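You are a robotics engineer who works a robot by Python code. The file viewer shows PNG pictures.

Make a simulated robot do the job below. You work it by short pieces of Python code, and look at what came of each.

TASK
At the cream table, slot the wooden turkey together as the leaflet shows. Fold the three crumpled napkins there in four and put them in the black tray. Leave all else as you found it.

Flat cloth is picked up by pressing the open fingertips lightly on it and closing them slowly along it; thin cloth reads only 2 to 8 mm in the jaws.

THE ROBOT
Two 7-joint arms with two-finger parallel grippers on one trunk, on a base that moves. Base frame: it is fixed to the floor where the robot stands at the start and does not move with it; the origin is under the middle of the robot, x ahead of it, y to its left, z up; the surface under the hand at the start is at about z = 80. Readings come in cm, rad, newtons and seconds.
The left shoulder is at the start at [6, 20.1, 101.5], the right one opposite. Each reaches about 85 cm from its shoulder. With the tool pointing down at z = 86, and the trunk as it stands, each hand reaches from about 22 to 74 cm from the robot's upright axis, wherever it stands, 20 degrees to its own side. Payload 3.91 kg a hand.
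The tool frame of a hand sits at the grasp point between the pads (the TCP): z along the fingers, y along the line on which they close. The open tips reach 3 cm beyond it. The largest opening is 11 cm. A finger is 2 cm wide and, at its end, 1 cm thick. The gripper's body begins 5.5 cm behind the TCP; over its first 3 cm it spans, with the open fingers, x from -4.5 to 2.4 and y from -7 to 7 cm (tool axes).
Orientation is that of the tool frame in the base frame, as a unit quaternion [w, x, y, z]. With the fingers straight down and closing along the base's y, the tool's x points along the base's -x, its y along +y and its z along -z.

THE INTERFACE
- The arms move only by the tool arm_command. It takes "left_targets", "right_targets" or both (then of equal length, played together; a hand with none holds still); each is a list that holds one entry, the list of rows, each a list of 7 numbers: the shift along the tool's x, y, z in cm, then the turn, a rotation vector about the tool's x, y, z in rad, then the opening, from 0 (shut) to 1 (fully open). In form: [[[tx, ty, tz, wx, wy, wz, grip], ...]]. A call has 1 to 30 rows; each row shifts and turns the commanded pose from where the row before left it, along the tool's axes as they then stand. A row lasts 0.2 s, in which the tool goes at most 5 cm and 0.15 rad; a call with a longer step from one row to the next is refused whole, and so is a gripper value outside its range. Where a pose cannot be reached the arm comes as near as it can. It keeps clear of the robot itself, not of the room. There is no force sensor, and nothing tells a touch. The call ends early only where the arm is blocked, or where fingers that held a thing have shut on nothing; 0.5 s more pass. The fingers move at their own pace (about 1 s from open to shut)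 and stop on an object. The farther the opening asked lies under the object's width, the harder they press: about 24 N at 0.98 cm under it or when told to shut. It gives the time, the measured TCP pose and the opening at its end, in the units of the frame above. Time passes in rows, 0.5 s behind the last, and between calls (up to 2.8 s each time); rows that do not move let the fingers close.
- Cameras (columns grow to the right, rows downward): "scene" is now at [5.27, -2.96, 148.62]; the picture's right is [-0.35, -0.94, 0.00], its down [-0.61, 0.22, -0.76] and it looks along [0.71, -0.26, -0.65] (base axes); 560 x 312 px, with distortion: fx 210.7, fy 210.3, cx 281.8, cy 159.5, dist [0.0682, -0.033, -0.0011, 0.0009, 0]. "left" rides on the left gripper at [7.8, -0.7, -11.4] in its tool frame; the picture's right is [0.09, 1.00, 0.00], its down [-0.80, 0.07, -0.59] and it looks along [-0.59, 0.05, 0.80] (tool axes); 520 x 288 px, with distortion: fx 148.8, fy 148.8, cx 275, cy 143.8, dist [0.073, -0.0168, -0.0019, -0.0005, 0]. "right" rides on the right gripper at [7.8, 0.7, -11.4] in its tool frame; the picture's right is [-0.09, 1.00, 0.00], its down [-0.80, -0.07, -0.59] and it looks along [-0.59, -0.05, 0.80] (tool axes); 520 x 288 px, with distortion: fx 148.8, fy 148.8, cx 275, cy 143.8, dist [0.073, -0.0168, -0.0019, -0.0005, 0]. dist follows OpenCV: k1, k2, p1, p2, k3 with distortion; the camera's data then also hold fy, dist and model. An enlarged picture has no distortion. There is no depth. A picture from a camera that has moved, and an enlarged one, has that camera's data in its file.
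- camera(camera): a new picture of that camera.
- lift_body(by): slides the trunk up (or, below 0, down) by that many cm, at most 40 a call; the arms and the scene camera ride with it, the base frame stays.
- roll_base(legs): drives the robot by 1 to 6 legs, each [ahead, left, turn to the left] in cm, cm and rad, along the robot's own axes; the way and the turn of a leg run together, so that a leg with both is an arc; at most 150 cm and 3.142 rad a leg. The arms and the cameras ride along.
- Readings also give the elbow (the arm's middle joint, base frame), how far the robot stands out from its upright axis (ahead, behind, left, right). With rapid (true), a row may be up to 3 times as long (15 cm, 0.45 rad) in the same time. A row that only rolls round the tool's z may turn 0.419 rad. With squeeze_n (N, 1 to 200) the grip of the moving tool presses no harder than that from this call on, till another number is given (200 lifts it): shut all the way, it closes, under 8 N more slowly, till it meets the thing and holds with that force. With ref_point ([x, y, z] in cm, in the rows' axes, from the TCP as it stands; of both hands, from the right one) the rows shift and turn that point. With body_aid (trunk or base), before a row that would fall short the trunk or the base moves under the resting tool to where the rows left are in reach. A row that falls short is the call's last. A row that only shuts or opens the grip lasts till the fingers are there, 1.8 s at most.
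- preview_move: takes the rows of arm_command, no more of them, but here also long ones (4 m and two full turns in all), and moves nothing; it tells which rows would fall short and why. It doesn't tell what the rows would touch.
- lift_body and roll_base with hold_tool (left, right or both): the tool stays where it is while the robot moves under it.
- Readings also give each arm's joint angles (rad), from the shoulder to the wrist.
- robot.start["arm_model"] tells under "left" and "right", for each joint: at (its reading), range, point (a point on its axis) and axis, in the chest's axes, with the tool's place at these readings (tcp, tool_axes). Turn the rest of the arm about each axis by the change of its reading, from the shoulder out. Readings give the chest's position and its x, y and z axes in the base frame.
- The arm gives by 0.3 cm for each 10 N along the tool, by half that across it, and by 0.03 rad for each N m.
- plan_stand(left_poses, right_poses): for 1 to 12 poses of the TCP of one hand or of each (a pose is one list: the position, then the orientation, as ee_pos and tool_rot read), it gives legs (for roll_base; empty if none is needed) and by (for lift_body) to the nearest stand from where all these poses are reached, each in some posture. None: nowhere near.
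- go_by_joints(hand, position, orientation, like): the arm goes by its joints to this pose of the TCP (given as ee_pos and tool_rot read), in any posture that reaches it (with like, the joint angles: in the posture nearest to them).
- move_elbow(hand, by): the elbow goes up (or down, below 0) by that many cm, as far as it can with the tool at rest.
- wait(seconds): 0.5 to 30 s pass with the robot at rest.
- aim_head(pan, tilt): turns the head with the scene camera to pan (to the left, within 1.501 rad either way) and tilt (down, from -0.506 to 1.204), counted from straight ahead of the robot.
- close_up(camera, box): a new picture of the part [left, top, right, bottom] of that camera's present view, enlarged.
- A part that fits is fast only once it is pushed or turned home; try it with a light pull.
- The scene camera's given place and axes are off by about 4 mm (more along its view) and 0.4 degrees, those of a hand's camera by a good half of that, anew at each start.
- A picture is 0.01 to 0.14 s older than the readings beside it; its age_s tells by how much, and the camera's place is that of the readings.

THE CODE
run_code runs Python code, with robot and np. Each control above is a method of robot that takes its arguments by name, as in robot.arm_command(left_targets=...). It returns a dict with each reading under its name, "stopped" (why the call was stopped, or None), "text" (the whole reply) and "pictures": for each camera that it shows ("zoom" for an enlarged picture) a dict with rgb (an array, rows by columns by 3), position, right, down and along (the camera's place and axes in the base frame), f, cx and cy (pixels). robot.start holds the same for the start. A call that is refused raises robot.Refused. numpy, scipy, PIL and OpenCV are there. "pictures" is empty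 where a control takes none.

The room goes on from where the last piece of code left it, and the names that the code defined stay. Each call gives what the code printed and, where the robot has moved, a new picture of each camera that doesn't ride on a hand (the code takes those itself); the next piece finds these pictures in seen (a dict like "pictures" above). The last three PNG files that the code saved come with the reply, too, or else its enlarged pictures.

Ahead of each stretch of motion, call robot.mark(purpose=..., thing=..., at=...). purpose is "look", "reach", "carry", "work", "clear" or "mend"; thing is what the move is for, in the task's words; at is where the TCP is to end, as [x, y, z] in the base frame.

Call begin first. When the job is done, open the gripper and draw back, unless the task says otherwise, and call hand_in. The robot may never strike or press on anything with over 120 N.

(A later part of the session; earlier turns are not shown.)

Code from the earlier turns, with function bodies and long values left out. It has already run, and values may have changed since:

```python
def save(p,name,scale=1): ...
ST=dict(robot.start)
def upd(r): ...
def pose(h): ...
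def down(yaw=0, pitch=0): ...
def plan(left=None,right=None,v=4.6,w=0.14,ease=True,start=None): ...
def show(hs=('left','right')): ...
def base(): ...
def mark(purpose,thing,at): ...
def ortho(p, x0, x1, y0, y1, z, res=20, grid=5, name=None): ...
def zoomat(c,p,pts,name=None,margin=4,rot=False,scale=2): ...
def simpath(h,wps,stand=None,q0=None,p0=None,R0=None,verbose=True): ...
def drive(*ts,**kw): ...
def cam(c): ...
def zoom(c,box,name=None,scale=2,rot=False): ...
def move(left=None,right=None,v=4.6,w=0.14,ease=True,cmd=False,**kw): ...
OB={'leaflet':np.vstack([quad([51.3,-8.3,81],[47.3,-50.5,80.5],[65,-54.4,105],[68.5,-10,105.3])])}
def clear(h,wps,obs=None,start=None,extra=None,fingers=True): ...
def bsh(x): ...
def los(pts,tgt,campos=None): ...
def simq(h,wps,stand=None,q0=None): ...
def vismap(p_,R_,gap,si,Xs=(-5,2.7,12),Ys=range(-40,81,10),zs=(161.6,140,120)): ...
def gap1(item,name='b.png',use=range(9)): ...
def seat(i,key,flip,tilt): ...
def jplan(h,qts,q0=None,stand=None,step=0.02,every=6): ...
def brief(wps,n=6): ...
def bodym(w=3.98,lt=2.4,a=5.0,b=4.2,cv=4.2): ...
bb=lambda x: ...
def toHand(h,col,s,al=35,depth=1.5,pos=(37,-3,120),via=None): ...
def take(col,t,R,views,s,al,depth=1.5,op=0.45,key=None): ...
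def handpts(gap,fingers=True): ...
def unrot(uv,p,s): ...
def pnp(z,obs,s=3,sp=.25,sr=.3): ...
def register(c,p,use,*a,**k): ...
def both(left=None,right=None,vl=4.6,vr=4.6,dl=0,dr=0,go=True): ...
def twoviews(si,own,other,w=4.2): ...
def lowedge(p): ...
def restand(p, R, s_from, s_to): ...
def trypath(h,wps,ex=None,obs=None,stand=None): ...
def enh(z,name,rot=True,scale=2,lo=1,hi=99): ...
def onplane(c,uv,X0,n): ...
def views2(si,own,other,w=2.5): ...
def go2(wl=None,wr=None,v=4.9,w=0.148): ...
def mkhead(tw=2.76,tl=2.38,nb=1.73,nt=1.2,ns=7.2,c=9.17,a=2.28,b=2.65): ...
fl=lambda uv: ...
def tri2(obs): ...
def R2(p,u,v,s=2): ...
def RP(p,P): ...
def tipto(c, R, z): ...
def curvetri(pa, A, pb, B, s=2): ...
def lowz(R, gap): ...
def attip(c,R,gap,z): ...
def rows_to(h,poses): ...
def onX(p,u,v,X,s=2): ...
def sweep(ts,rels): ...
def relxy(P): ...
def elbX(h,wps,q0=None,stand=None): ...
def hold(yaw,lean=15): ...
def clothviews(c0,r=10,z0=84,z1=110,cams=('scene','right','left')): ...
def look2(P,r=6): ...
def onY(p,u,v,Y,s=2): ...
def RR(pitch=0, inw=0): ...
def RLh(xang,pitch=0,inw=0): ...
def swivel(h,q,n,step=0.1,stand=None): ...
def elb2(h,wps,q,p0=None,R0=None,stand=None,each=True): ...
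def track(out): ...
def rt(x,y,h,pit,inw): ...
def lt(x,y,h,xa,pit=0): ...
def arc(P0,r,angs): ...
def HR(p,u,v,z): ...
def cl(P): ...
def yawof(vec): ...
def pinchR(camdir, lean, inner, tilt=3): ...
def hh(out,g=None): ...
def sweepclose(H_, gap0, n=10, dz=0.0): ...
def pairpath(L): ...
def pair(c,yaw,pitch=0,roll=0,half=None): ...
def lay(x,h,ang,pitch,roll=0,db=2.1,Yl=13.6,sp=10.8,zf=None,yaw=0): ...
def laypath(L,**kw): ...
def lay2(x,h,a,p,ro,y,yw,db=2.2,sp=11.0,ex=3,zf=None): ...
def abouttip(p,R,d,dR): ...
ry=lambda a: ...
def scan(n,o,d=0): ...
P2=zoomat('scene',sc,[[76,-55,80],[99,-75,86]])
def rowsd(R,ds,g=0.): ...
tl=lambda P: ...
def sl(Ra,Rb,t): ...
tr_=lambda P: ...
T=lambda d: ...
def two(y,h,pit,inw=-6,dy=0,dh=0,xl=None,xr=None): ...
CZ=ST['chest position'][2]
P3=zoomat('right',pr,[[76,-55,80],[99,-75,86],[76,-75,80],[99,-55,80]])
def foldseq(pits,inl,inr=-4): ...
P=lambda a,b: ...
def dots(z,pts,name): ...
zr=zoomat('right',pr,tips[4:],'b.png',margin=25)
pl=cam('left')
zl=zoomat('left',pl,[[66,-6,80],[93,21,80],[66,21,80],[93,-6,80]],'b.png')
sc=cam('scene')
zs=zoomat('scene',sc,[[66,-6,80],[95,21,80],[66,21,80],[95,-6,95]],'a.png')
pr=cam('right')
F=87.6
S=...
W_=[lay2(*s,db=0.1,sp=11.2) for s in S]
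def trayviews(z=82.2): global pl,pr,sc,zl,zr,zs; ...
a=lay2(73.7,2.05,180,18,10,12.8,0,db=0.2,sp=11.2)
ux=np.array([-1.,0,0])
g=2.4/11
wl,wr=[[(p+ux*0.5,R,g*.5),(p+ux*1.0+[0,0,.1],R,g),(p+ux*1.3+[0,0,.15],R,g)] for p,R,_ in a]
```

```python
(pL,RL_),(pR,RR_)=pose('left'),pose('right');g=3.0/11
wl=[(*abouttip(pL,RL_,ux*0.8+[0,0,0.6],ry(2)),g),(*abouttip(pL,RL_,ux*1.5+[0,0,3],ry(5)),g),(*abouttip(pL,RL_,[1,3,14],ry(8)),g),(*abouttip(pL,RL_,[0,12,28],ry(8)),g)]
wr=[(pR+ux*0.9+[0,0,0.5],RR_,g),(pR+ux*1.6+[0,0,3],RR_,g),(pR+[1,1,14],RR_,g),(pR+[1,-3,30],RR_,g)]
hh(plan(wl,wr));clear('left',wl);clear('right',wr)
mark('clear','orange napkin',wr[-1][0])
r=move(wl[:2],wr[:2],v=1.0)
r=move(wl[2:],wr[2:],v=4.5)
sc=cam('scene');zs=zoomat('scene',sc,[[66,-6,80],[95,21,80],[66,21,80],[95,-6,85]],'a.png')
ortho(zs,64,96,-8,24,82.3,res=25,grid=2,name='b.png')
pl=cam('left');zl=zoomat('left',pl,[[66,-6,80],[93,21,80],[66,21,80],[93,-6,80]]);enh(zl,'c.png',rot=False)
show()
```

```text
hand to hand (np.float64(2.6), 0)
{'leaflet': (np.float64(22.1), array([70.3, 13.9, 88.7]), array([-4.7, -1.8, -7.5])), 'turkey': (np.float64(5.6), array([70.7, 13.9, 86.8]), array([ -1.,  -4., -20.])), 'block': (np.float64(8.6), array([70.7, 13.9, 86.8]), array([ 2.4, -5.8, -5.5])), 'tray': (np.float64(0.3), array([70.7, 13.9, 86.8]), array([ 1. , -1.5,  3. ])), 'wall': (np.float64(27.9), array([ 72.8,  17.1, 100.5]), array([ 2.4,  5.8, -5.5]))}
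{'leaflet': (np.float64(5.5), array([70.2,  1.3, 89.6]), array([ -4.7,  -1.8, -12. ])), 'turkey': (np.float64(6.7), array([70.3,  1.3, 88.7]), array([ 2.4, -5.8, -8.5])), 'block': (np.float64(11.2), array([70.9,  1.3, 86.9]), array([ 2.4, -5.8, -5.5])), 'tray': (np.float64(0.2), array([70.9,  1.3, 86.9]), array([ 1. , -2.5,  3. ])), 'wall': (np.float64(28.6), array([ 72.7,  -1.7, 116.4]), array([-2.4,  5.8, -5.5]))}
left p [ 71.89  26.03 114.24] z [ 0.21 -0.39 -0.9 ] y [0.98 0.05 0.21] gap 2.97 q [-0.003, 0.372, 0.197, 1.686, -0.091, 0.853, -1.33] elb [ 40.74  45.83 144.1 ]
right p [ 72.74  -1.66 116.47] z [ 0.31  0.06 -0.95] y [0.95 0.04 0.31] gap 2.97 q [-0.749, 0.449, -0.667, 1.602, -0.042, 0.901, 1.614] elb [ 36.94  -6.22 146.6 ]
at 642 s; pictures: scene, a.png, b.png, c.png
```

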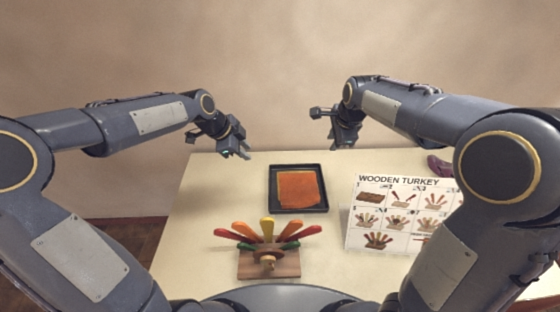

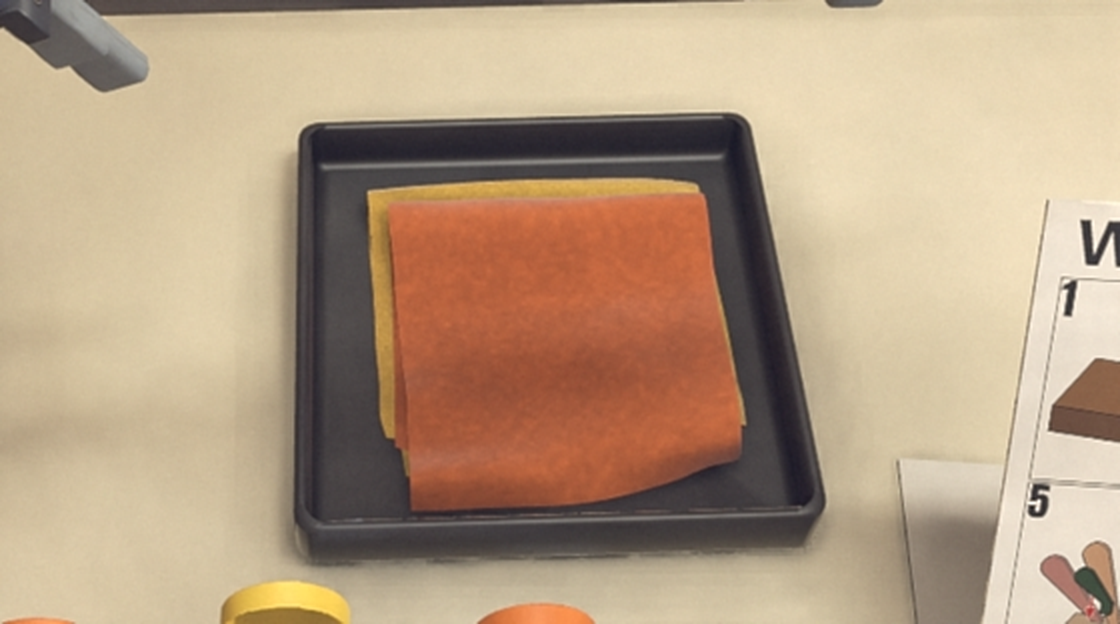

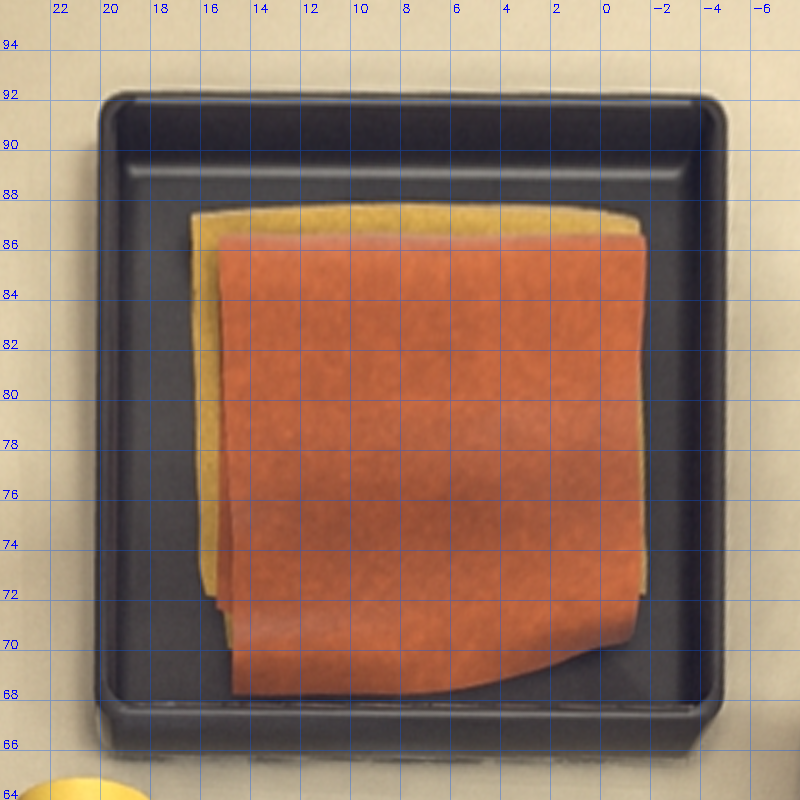

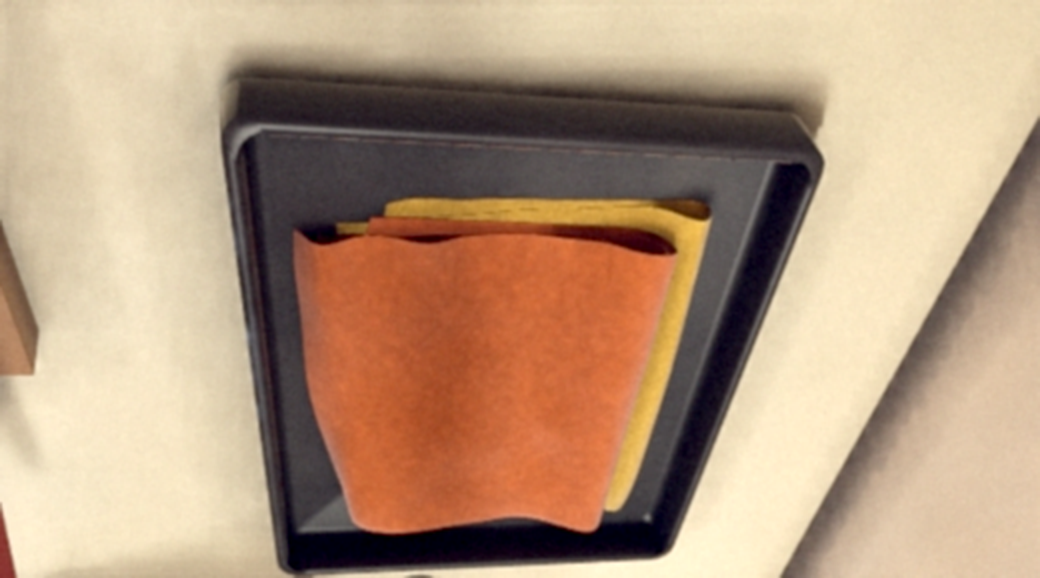

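```python
print('tip',tri2([R2(P2,808,574),R2(P3,234,536)]))
print('far small corner',tri2([R2(P2,553,241),R2(P3,612,290)]))
print('curl top',tri2([R2(P2,560,352),R2(P3,462,318)]),tri2([R2(P2,612,410),R2(P3,445,372)]))
print('right lobe',tri2([R2(P2,718,310),R2(P3,483,452)]))
PS=(20,-43,10,CZ)
for tgt in([84,-66,84],[78,-73,83.2]):
    c0,R0=restand(*pose('right'),(*base()[:2],np.degrees(base()[2]),CZ),PS)
    simpath('right',[(np.array(tgt)+[0,0,12],down(-90+15,0)),(np.array(tgt),down(-75,0))],stand=PS)
print(restand(*pose('right'),(*base()[:2],np.degrees(base()[2]),CZ),PS)[0],restand(*pose('left'),(*base()[:2],np.degrees(base()[2]),CZ),PS)[0])
```

```text
tip (array([ 74.1 , -74.76,  80.45]), [0.01, 0.01])
far small corner (array([ 94.03, -64.6 ,  80.41]), [0.07, 0.07])
curl top (array([ 83.68, -64.36,  83.  ]), [0.56, 0.56]) (array([ 85.14, -67.31,  79.54]), [0.6, 0.6])
right lobe (array([ 88.02, -71.7 ,  81.88]), [0.04, 0.04])
right [ 84. -66.  96.] err 0.00 q [-0.05  0.97 -0.55  1.14  0.13  1.01  1.16] elb [ 58. -62. 133.] wr [ 84. -66. 117.] leaf 13.3 margin 0.99
right [ 84. -66.  84.] err 0.00 q [ 0.05  1.19 -0.51  1.09  0.17  0.82  1.14] elb [ 61. -62. 126.] wr [ 84. -66. 105.] leaf 16.2 margin 0.86
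right [ 78.  -73.   95.2] err 0.00 q [ 0.03  0.82 -0.58  1.4   0.12  0.86  1.  ] elb [ 55. -66. 136.] wr [ 78. -73. 116.] leaf 11.8 margin 1.02
right [ 78.  -73.   83.2] err 0.00 q [ 0.16  1.07 -0.5   1.34  0.18  0.66  0.96] elb [ 60. -67. 128.] wr [ 78. -73. 104.] leaf 19.3 margin 0.99
[ 74.32 -48.45 116.47] [ 67.38 -21.63 114.24]
at 642 s; pictures: none, as the robot has not moved
```

```python
mark('reach','purple napkin',[74,-49,116])
r=drive((19,-20,2),(20,-44,8))
r=upd(robot.aim_head(pan=-0.35,tilt=0.85))
show()
sc=cam('scene');B=[[72,-55,80],[99,-77,85],[72,-77,80],[99,-55,80]];P4=zoomat('scene',sc,B);enh(P4,'a.png',rot=False,lo=0.1,hi=60)
pr=cam('right');save(pr,'b.png',2)
```

```text
base [ 20.56 -43.41] 7.8 None
left p [ 68.36 -24.56 114.24] z [ 0.28 -0.34 -0.9 ] y [0.95 0.23 0.21] gap 2.97 q [0.0, 0.372, 0.199, 1.686, -0.086, 0.853, -1.332] elb [ 34.2  -10.59 144.1 ]
right p [ 74.1  -51.67 116.43] z [ 0.3   0.12 -0.95] y [0.93 0.21 0.32] gap 2.97 q [-0.749, 0.447, -0.668, 1.604, -0.044, 0.899, 1.614] elb [ 39.65 -62.52 146.6 ]
at 647 s; pictures: scene, a.png, b.png
```

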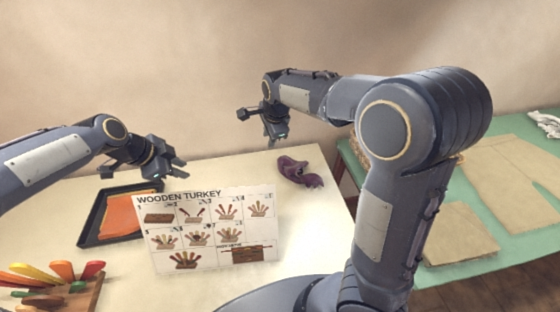

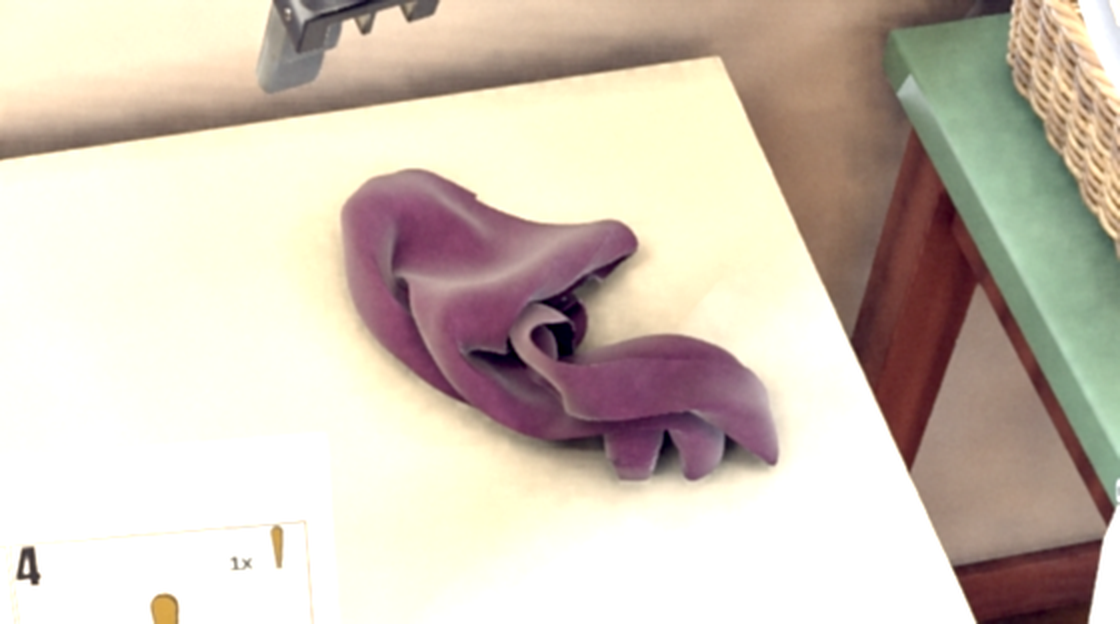

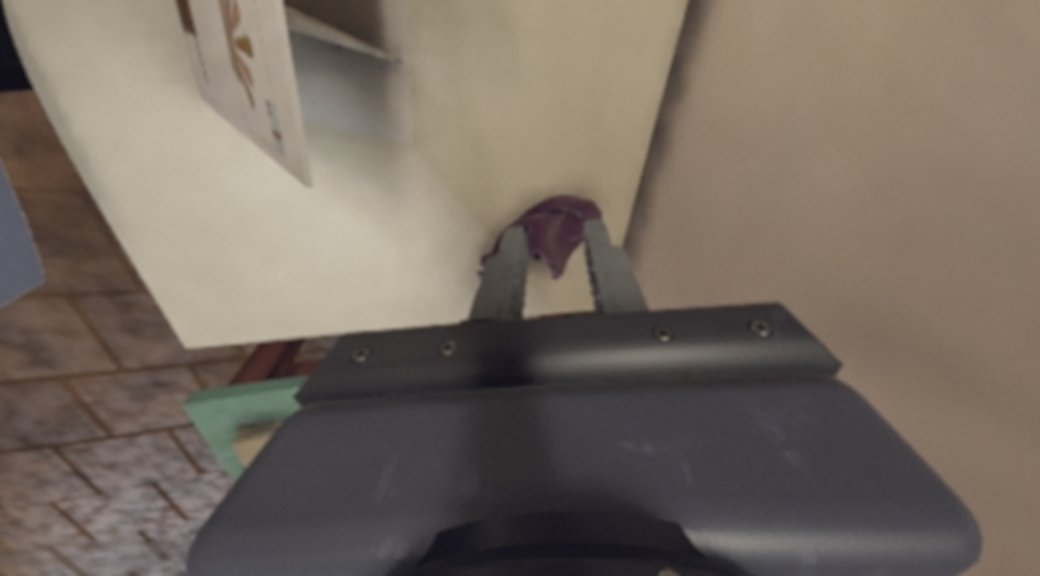

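```python
pR,RR_=pose('right');Rd=down(-80,3)
wr=[(np.array([78,-64,112]),sl(RR_,Rd,0.5),3/11),(np.array([81,-73,96]),Rd,3/11)]
simpath('right',wr);clear('right',wr)
mark('reach','corner of the purple napkin',wr[-1][0])
r=go2(None,wr)
pr=cam('right');save(pr,'a.png',2)
Q1=zoomat('right',pr,[[73,-60,80],[90,-76,83],[73,-76,80],[90,-60,83]],margin=0);enh(Q1,'b.png',rot=False,lo=0.1,hi=50)
```

```text
right [ 78. -64. 112.] err 0.00 q [-0.4   0.55 -0.67  1.45  0.03  1.03  1.31] elb [ 46. -64. 144.] wr [ 75. -65. 132.] leaf 14.9 margin 0.98
right [ 81. -73.  96.] err 0.00 q [-0.05  0.91 -0.61  1.27  0.11  0.93  1.14] elb [ 56. -65. 135.] wr [ 81. -72. 116.] leaf 18.4 margin 1.02
{'leaflet': (np.float64(10.6), array([ 74.4, -52.5, 116.1]), array([ 1. , -2.5,  3. ])), 'turkey': (np.float64(57.9), array([ 74.4, -52.5, 116.1]), array([ 10. ,  -2.3, -10.5])), 'block': (np.float64(69.1), array([ 74.4, -52.5, 116.1]), array([ 10. ,  -2.3, -10.5])), 'tray': (np.float64(54.3), array([ 74.4, -52.5, 116.1]), array([1. , 1.5, 3. ])), 'wall': (np.float64(18.1), array([ 81., -73.,  96.]), array([-2.4,  5.8, -5.5]))}
8 every row is in reach
at 649 s; pictures: scene, a.png, b.png
```

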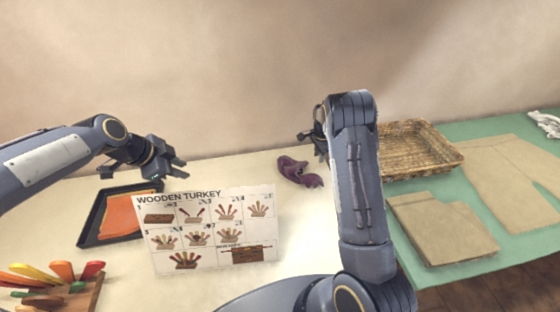

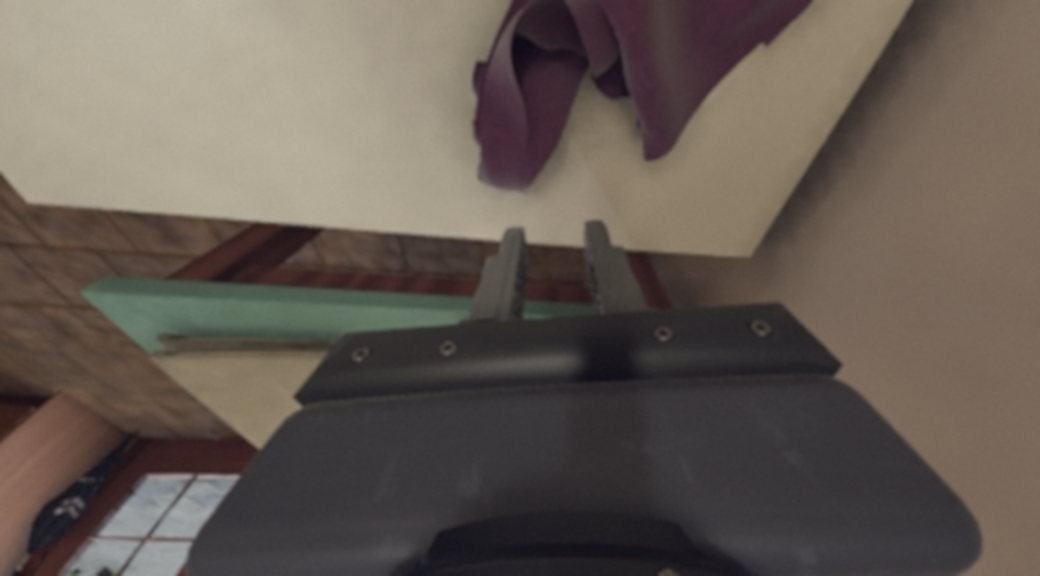

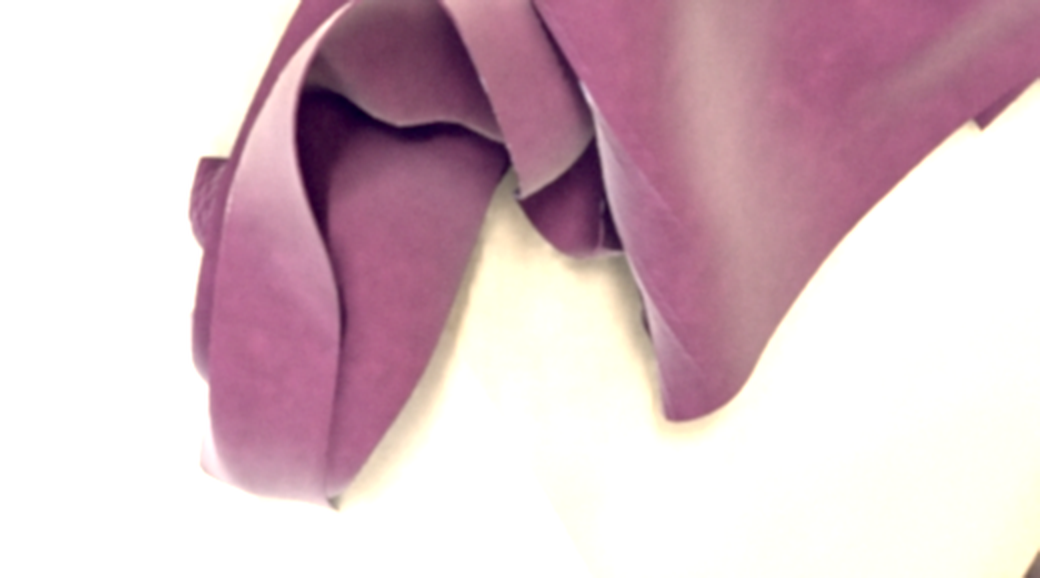

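```python
sc=cam('scene');P5=zoomat('scene',sc,[[80,-63,82],[86,-70,85]],margin=0);enh(P5,'a.png',rot=False,lo=0.1,hi=55)
Q2=zoom('right',[245,0,335,50]);enh(Q2,'b.png',rot=False,lo=0.1,hi=85)
print(tri2([R2(Q1,520,195),R2(P4,571,322)]),tri2([R2(Q1,520,195),R2(P3,445,372)]))
```

```text
(array([ 83.04, -66.83,  82.8 ]), [0.22, 0.22]) (array([ 83.05, -66.8 ,  82.85]), [0.25, 0.25])
at 649 s; pictures: a.png, b.png
```

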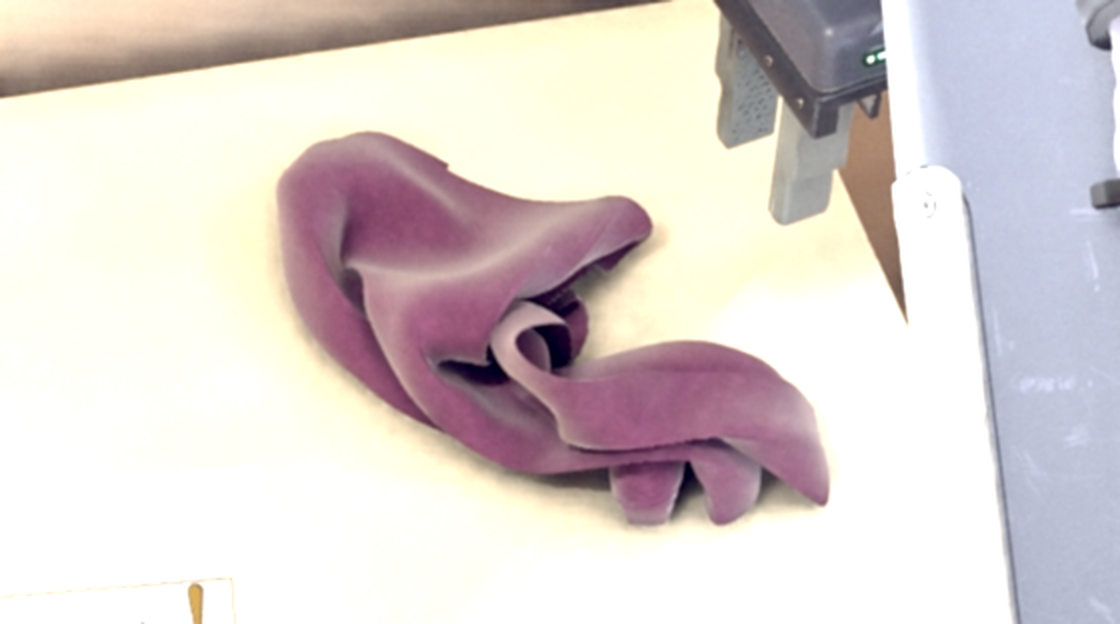

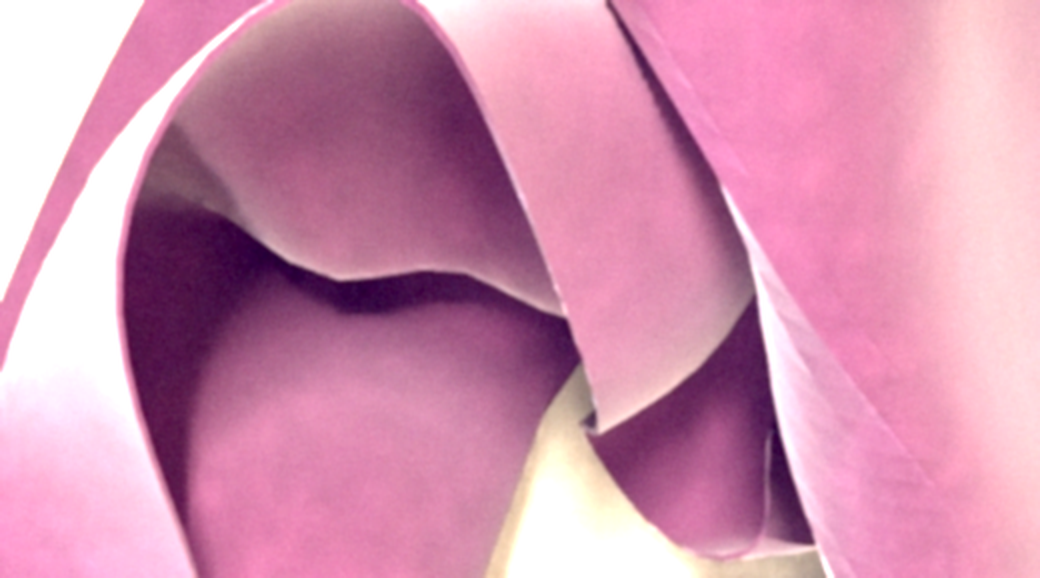

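```python
h1=curvetri(Q2,[(597,432),(555,290),(490,130),(415,5),(260,10),(170,110),(122,260),(165,480)],P5,[(571,325),(550,323),(530,327),(517,343),(525,362),(548,375),(580,380),(640,372)])
print()
h2=curvetri(Q2,[(650,402),(705,362),(752,295)],P5,[(571,325),(555,313),(535,303),(518,302)])
print()
h2b=curvetri(Q2,[(650,402),(705,362),(752,295)],P3,[(445,372),(460,360),(472,342),(468,320)])
print('ridge');rg_=curvetri(Q2,[(612,8),(722,185),(770,340)],P5,[(480,360),(495,320),(520,297),(560,285),(600,262)])
```

```text
(597, 432) [ 83.57 -67.43  78.4 ] [0.01, 0.01] [575. 379.]
(555, 290) [ 82.58 -65.95  80.36] [0.0, 0.0] [550. 375.]
(490, 130) [ 81.28 -64.71  85.55] [0.01, 0.01] [537. 326.]
(415, 5) [ 80.5  -63.98  86.22] [0.0, 0.0] [524. 334.]
(260, 10) [ 79.27 -64.22  88.27] [0.0, 0.0] [543. 324.]
(170, 110) [ 78.64 -64.87  88.89] [0.0, 0.0] [565. 324.]
(122, 260) [ 78.02 -65.91  86.12] [0.01, 0.01] [591. 378.]
(165, 480) [ 78.4  -67.64  85.49] [0.01, 0.01] [632. 373.]

(650, 402) [ 83.61 -66.81  82.31] [0.0, 0.0] [567. 322.]
(705, 362) [ 84.13 -66.39  82.4 ] [0.0, 0.0] [554. 312.]
(752, 295) [ 84.46 -65.75  82.71] [0.0, 0.0] [537. 304.]

(650, 402) [ 83.63 -66.79  82.24] [0.02, 0.02] [445. 372.]
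(705, 362) [ 84.16 -66.39  82.24] [0.0, 0.0] [456. 363.]
(752, 295) [ 84.55 -65.76  82.27] [0.0, 0.0] [467. 349.]
ridge
(612, 8) [ 82.23 -63.82  85.71] [0.0, 0.0] [508. 308.]
(722, 185) [ 83.66 -64.89  84.43] [0.01, 0.01] [524. 296.]
(770, 340) [ 84.61 -66.1   83.37] [0.0, 0.0] [545. 289.]
at 649 s; pictures: none, as the robot has not moved
```

```python
Rd=down(-90,0);g=3.0/11
wr=[(np.array([77.6,-66.1,91.5]),Rd,g)]
simpath('right',wr+[(np.array([77.6,-66.1,86.5]),Rd,g)]);clear('right',wr+[(np.array([77.6,-66.1,86.5]),Rd,g)],obs={'leaflet':OB['leaflet']})
mark('reach','hem of the purple napkin',[77.6,-66.1,86.5])
r=go2(None,wr,v=2.5)
pr=cam('right');Q3=zoom('right',[215,55,345,135]);enh(Q3,'b.png',rot=False,lo=0.1,hi=75)
sc=cam('scene');P6=zoomat('scene',sc,[[78,-63,82],[80,-70,88]],margin=0);enh(P6,'a.png',rot=False,lo=0.1,hi=55)
show(['right'])
```

```text
right [ 77.6 -66.1  91.5] err 0.00 q [-0.15  0.94 -0.6   1.46  0.19  0.76  1.37] elb [ 57. -62. 135.] wr [ 78. -66. 112.] leaf 17.1 margin 1.12
right [ 77.6 -66.1  86.5] err 0.00 q [-0.09  1.05 -0.56  1.44  0.22  0.67  1.35] elb [ 59. -62. 131.] wr [ 78. -66. 107.] leaf 15.7 margin 1.01
{'leaflet': (np.float64(10.4), array([ 77.6, -66.1,  91.1]), array([ 10. ,  -2.3, -13.5]))}
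5 every row is in reach
right p [ 77.55 -66.06  91.49] z [ 0. -0. -1.] y [1. 0. 0.] gap 2.97 q [-0.164, 0.946, -0.6, 1.459, 0.19, 0.757, 1.374] elb [ 56.07 -61.72 134.7 ]
at 650 s; pictures: scene, b.png, a.png
```

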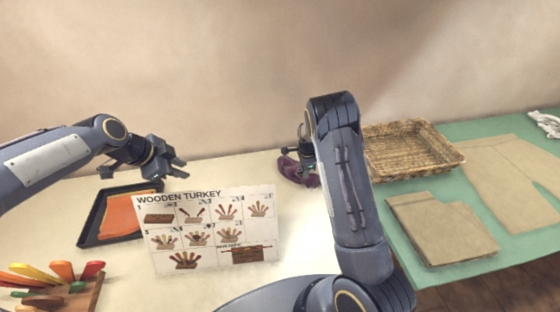

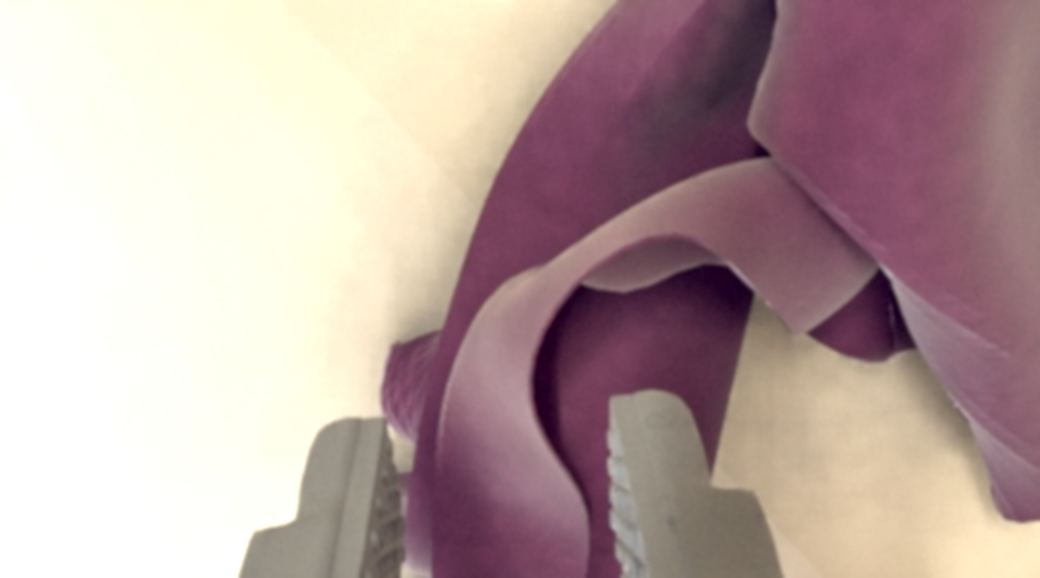

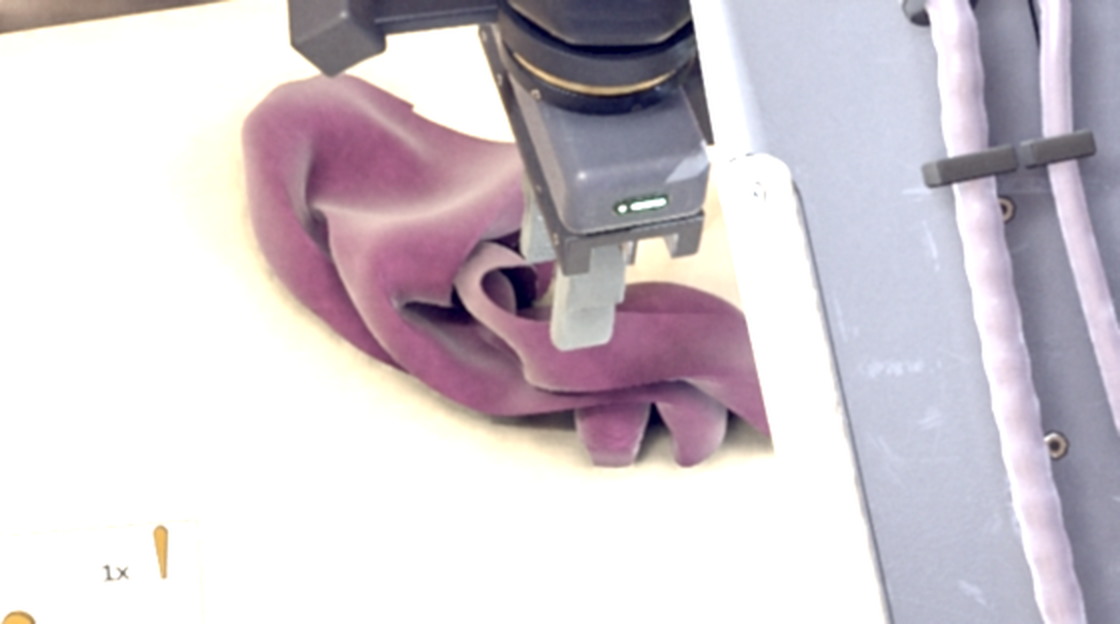

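```python
print('corner',tri2([R2(Q3,800,333),R2(Q2,597,432)]))
h1=curvetri(Q3,[(740,275),(680,237),(620,252),(575,290),(540,345),(533,400),(555,455),(585,510)],Q2,[(597,432),(555,290),(490,130),(415,5),(340,-15),(260,10),(170,110),(128,215),(122,290),(135,390),(165,480),(195,575)])
print('with scene');h1b=curvetri(Q3,[(575,290),(540,345),(533,400),(555,455),(585,510)],P5,[(517,343),(525,362),(548,375),(580,380),(640,372),(700,362)])
print('wall base');wb=curvetri(Q3,[(520,272),(480,310),(450,375),(440,450)],P5,[(520,385),(552,410),(560,437),(590,449),(650,448),(720,438)])
print('ridge');rb=curvetri(Q3,[(500,170),(460,280),(430,385),(415,470)],P5,[(430,425),(470,450),(520,472),(580,470),(610,464),(690,460)])
```

```text
corner (array([ 83.17, -67.12,  82.06]), [0.08, 0.08])
(740, 275) [ 81.47 -64.88  84.84] [0.0, 0.0] [501. 158.]
(680, 237) [ 80.38 -63.93  85.68] [0.0, 0.0] [400.   1.]
(620, 252) [ 79.46 -64.01  85.87] [0.0, 0.0] [293.  -0.]
(575, 290) [ 78.75 -64.51  85.91] [0.01, 0.01] [208.  68.]
(540, 345) [ 78.18 -65.33  85.9 ] [0.0, 0.0] [141. 182.]
(533, 400) [ 78.02 -66.26  85.86] [0.0, 0.0] [124. 308.]
(555, 455) [ 78.24 -65.94  88.46] [0.0, 0.0] [123. 279.]
(585, 510) [ 78.49 -65.49  90.82] [0.0, 0.0] [128. 217.]
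with scene
(575, 290) [ 78.77 -64.58  85.69] [0.0, 0.0] [551. 375.]
(540, 345) [ 78.18 -65.26  86.06] [0.0, 0.0] [573. 379.]
(533, 400) [ 78.01 -66.15  86.11] [0.0, 0.0] [597. 378.]
(555, 455) [ 78.32 -67.41  85.61] [0.01, 0.01] [626. 374.]
(585, 510) [ 78.84 -69.    84.82] [0.0, 0.0] [661. 369.]
wall base
(520, 272) [ 77.97 -65.33  82.35] [0.0, 0.0] [569. 441.]
(480, 310) [ 77.2  -65.8   82.82] [0.01, 0.01] [587. 448.]
(450, 375) [ 76.55 -66.77  83.38] [0.0, 0.0] [618. 449.]
(440, 450) [ 76.21 -68.18  83.55] [0.0, 0.0] [657. 447.]
ridge
(500, 170) [ 77.75 -63.85  81.04] [0.01, 0.01] [531. 472.]
(460, 280) [ 76.85 -65.52  81.94] [0.0, 0.0] [581. 470.]
(430, 385) [ 76.13 -67.14  82.91] [0.01, 0.01] [630. 463.]
(415, 470) [ 75.65 -68.71  83.26] [0.01, 0.01] [674. 461.]
at 650 s; pictures: none, as the robot has not moved
```

```python
Rd=down(-115,0);g=2.8/11;pp=np.array([78.1,-65.25,86.2])
wr=[(pp+[0,-0.1,3.3],sl(pose('right')[1],Rd,0.9),g),(pp,Rd,g)]
clear('right',wr,obs={'leaflet':OB['leaflet']})
mark('reach','hem of the purple napkin',pp)
r=go2(None,wr,v=1.2,w=0.1)
pr=cam('right');Q3=zoom('right',[215,75,345,160]);enh(Q3,'b.png',rot=False,lo=0.1,hi=75)
```

```text
{'leaflet': (np.float64(10.8), array([ 77.6, -66. ,  91.3]), array([ 10. ,  -2.3, -13.5]))}
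8 every row is in reach
at 652 s; pictures: scene, b.png
```

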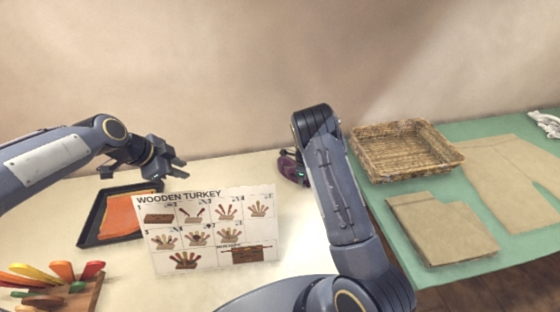

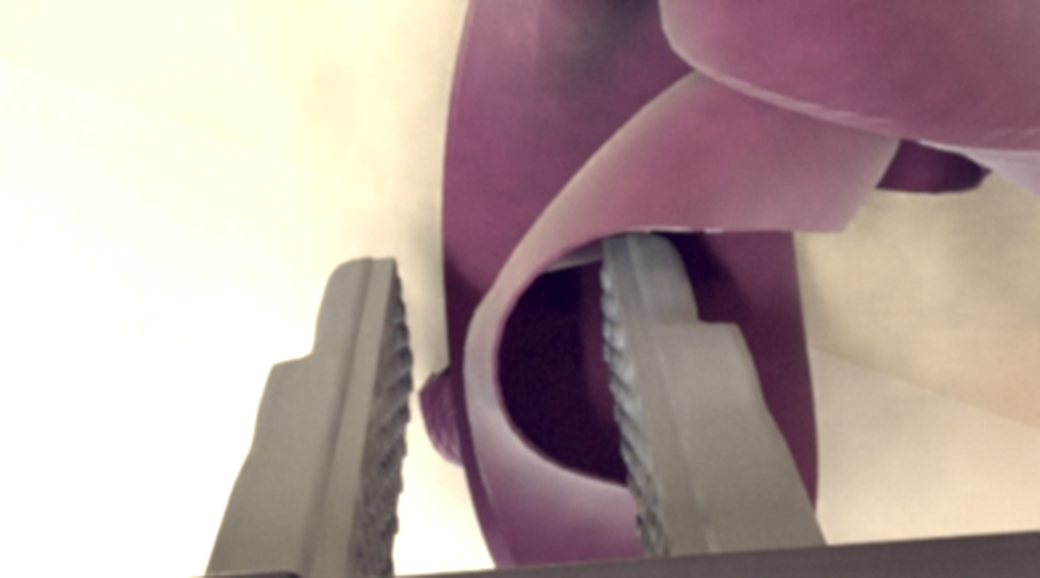

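```python
p0,R0=pose('right')
r=move(None,[(p0+R0.apply([0,-0.12,0]),R0,1.4/11),(p0+R0.apply([0,-0.25,0]),R0,0)],v=0.12,ease=False)
show(['right'])
wr=[(p0+[0.5,-0.3,5],Rd,0),(np.array([81,-66.5,105]),down(-105,5),0),(np.array([79,-67,125.5]),down(-95,10),0)]
wr2=[(np.array([68,-68.5,128.5]),down(-90,5),0),(np.array([55,-68,129]),down(-90,0),0)]
simpath('right',wr+wr2)
if ST['right_finger_gap']>0.1:
    mark('carry','purple napkin',wr[-1][0])
    r=move(None,wr,v=3.0)
    show(['right'])
    pl=cam('left');save(pl,'b.png',2)
    sc=cam('scene');zs=zoomat('scene',sc,[[79,-58,82],[79,-76,82],[79,-67,128]],margin=2);enh(zs,'a.png',rot=False,lo=0.1,hi=80)
```

```text
right p [ 77.99 -65.14  86.21] z [-0.01 -0.   -1.  ] y [ 0.91 -0.42 -0.01] gap 0.17 q [-0.166, 1.101, -0.653, 1.407, 0.351, 0.709, 1.724] elb [ 58.39 -59.47 130.6 ]
right [ 78.6 -65.6  91.1] err 0.00 q [-0.2   1.01 -0.69  1.42  0.32  0.79  1.73] elb [ 57. -59. 134.] wr [ 79. -66. 112.] leaf 17.5 margin 1.05
right [ 81.  -66.5 105. ] err 0.00 q [-0.32  0.86 -0.79  1.22  0.15  1.16  1.68] elb [ 53. -59. 138.] wr [ 81. -65. 125.] leaf 18.3 margin 0.85
right [ 79.  -67.  125.5] err 0.00 q [-0.44  0.68 -0.85  0.88 -0.02  1.67  1.54] elb [ 48. -60. 142.] wr [ 79. -63. 146.] leaf 20.3 margin 0.33
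right [ 68.  -68.5 128.5] err 0.00 q [-0.77  0.29 -0.93  1.3  -0.2   1.62  1.56] elb [ 37. -66. 147.] wr [ 68. -67. 149.] leaf 27.5 margin 0.38
right [ 55. -68. 129.] err 0.00 q [-1.15 -0.28 -0.74  1.67 -0.52  1.81  2.05] elb [ 28. -82. 142.] wr [ 55. -68. 150.] leaf 27.9 margin 0.20
right off by [-0.29 -0.09  0.02]
right p [ 78.71 -67.09 125.52] z [-0.01 -0.17 -0.99] y [ 1.   -0.09  0.01] gap 0.17 q [-0.452, 0.668, -0.843, 0.888, -0.028, 1.663, 1.557] elb [ 47.62 -60.87 142.6 ]
at 664 s; pictures: scene, b.png, a.png
```

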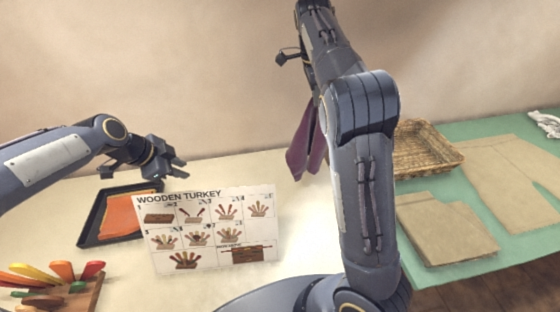

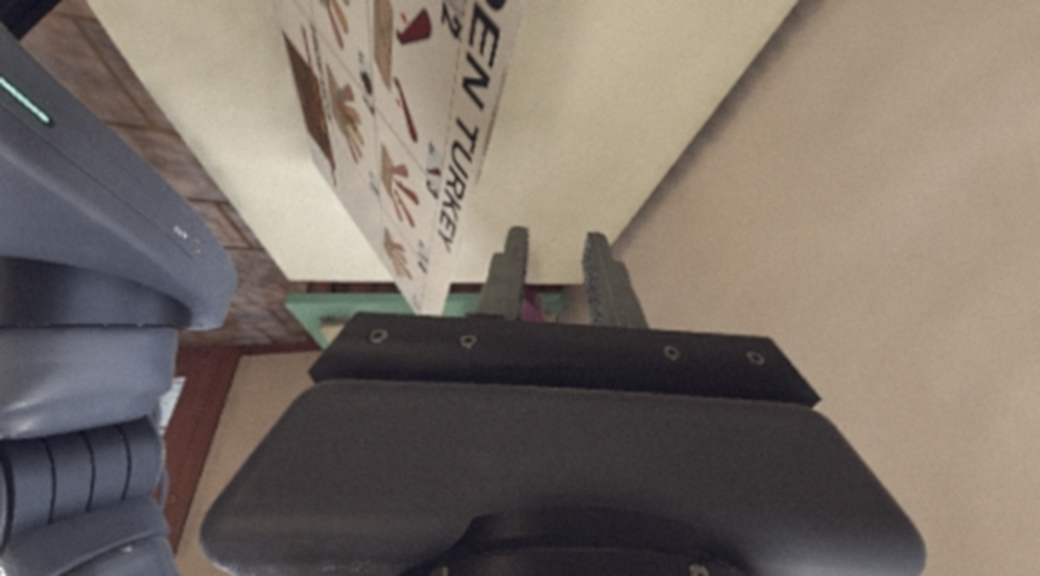

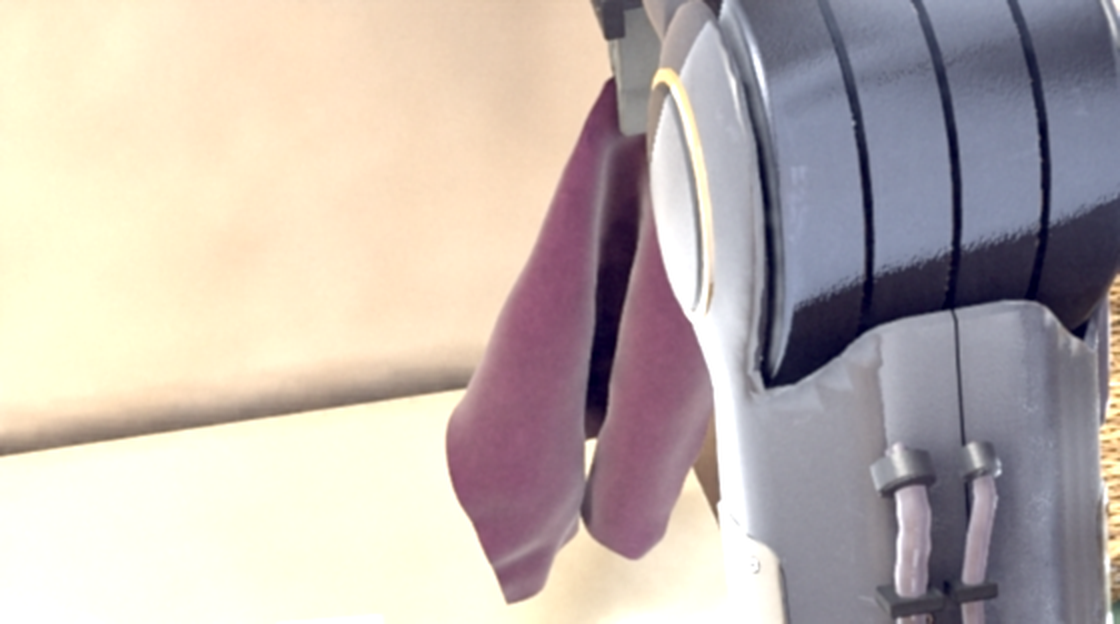

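```python
for X in(74,79,84): print(X,onX(zs,447,430,X),onX(zs,510,602,X),onX(zs,635,557,X))
pr=cam('right');save(pr,'b.png',2)
```

```text
74 [ 74.   -56.58 106.81] [ 74.   -61.16  88.96] [ 74.   -69.53  91.64]
79 [ 79.   -57.78 101.28] [ 79.   -62.83  81.58] [ 79.   -72.06  84.54]
84 [ 84.   -58.98  95.74] [ 84.   -64.5   74.21] [ 84.   -74.59  77.45]
at 666 s; pictures: b.png
```

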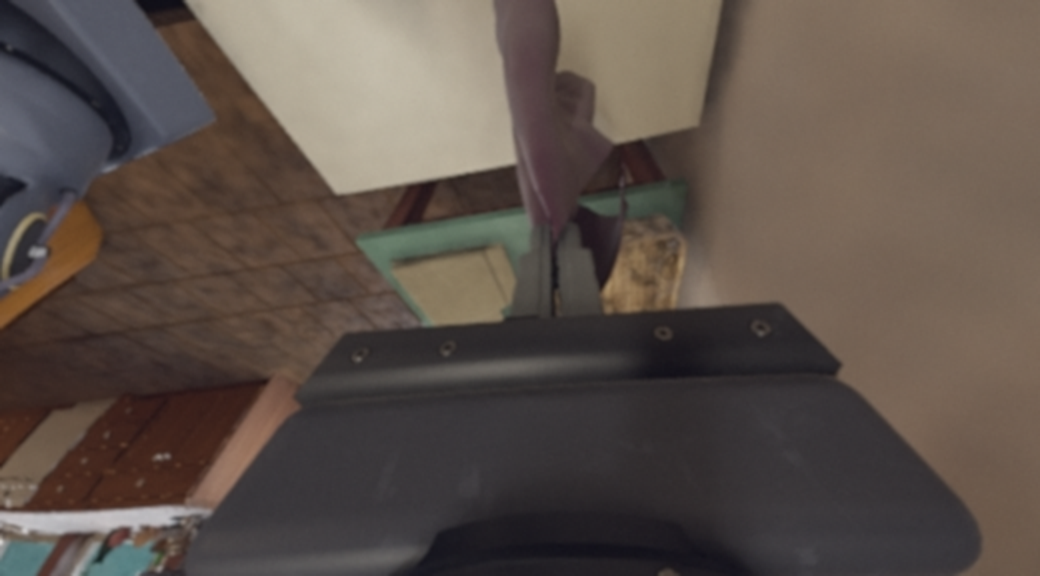

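```python
wr2=[(np.array([72,-70.5,127.5]),down(-92,8),0),(np.array([56,-70.5,128]),down(-90,4),0)]
simpath('right',wr2)
mark('carry','purple napkin',wr2[-1][0])
r=go2(None,wr2,v=3.0)
sweep([(10,-49,5),(4,-62,0)],[])
r=drive((10,-49,5),(4,-62,0),hold_tool='right')
r=upd(robot.aim_head(pan=0.0,tilt=1.0))
show()
sc=cam('scene');zs=zoomat('scene',sc,[[56,-58,86],[56,-82,86],[56,-70,130]],margin=2);enh(zs,'a.png',rot=False,lo=0.1,hi=80)
pr=cam('right');save(pr,'b.png',2)
pl=cam('left');save(pl,'c.png',2)
```

```text
right [ 72.  -70.5 127.5] err 0.00 q [-0.6   0.42 -0.9   1.16 -0.15  1.61  1.49] elb [ 41. -64. 146.] wr [ 72. -68. 148.] leaf 28.3 margin 0.38
right [ 56.  -70.5 128. ] err 0.00 q [-1.09 -0.26 -0.77  1.67 -0.58  1.79  1.97] elb [ 28. -81. 143.] wr [ 56. -69. 148.] leaf 28.3 margin 0.22
10 every row is in reach
[ 17. -45.] 7 leg 70 []
[ 14. -47.] 6 leg 72 []
[ 10. -49.] 5 leg 75 []
[  8. -53.] 3 leg 80 []
[  6. -58.] 2 leg 84 []
[  4. -62.] 0 leg 89 []
base [  4.01 -61.84] 0.0 None
left p [ 53.8  -49.66 114.23] z [ 0.23 -0.38 -0.9 ] y [0.97 0.1  0.21] gap 2.97 q [0.0, 0.37, 0.199, 1.686, -0.086, 0.855, -1.332] elb [ 21.82 -31.25 144.1 ]
right p [ 56.12 -70.24 128.08] z [-0.   -0.08 -1.  ] y [ 1.  0. -0.] gap 0.17 q [-0.789, 0.754, -0.724, 0.859, 0.056, 1.759, 1.77] elb [ 25.79 -75.36 143.3 ]
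at 677 s; pictures: scene, a.png, b.png, c.png
```

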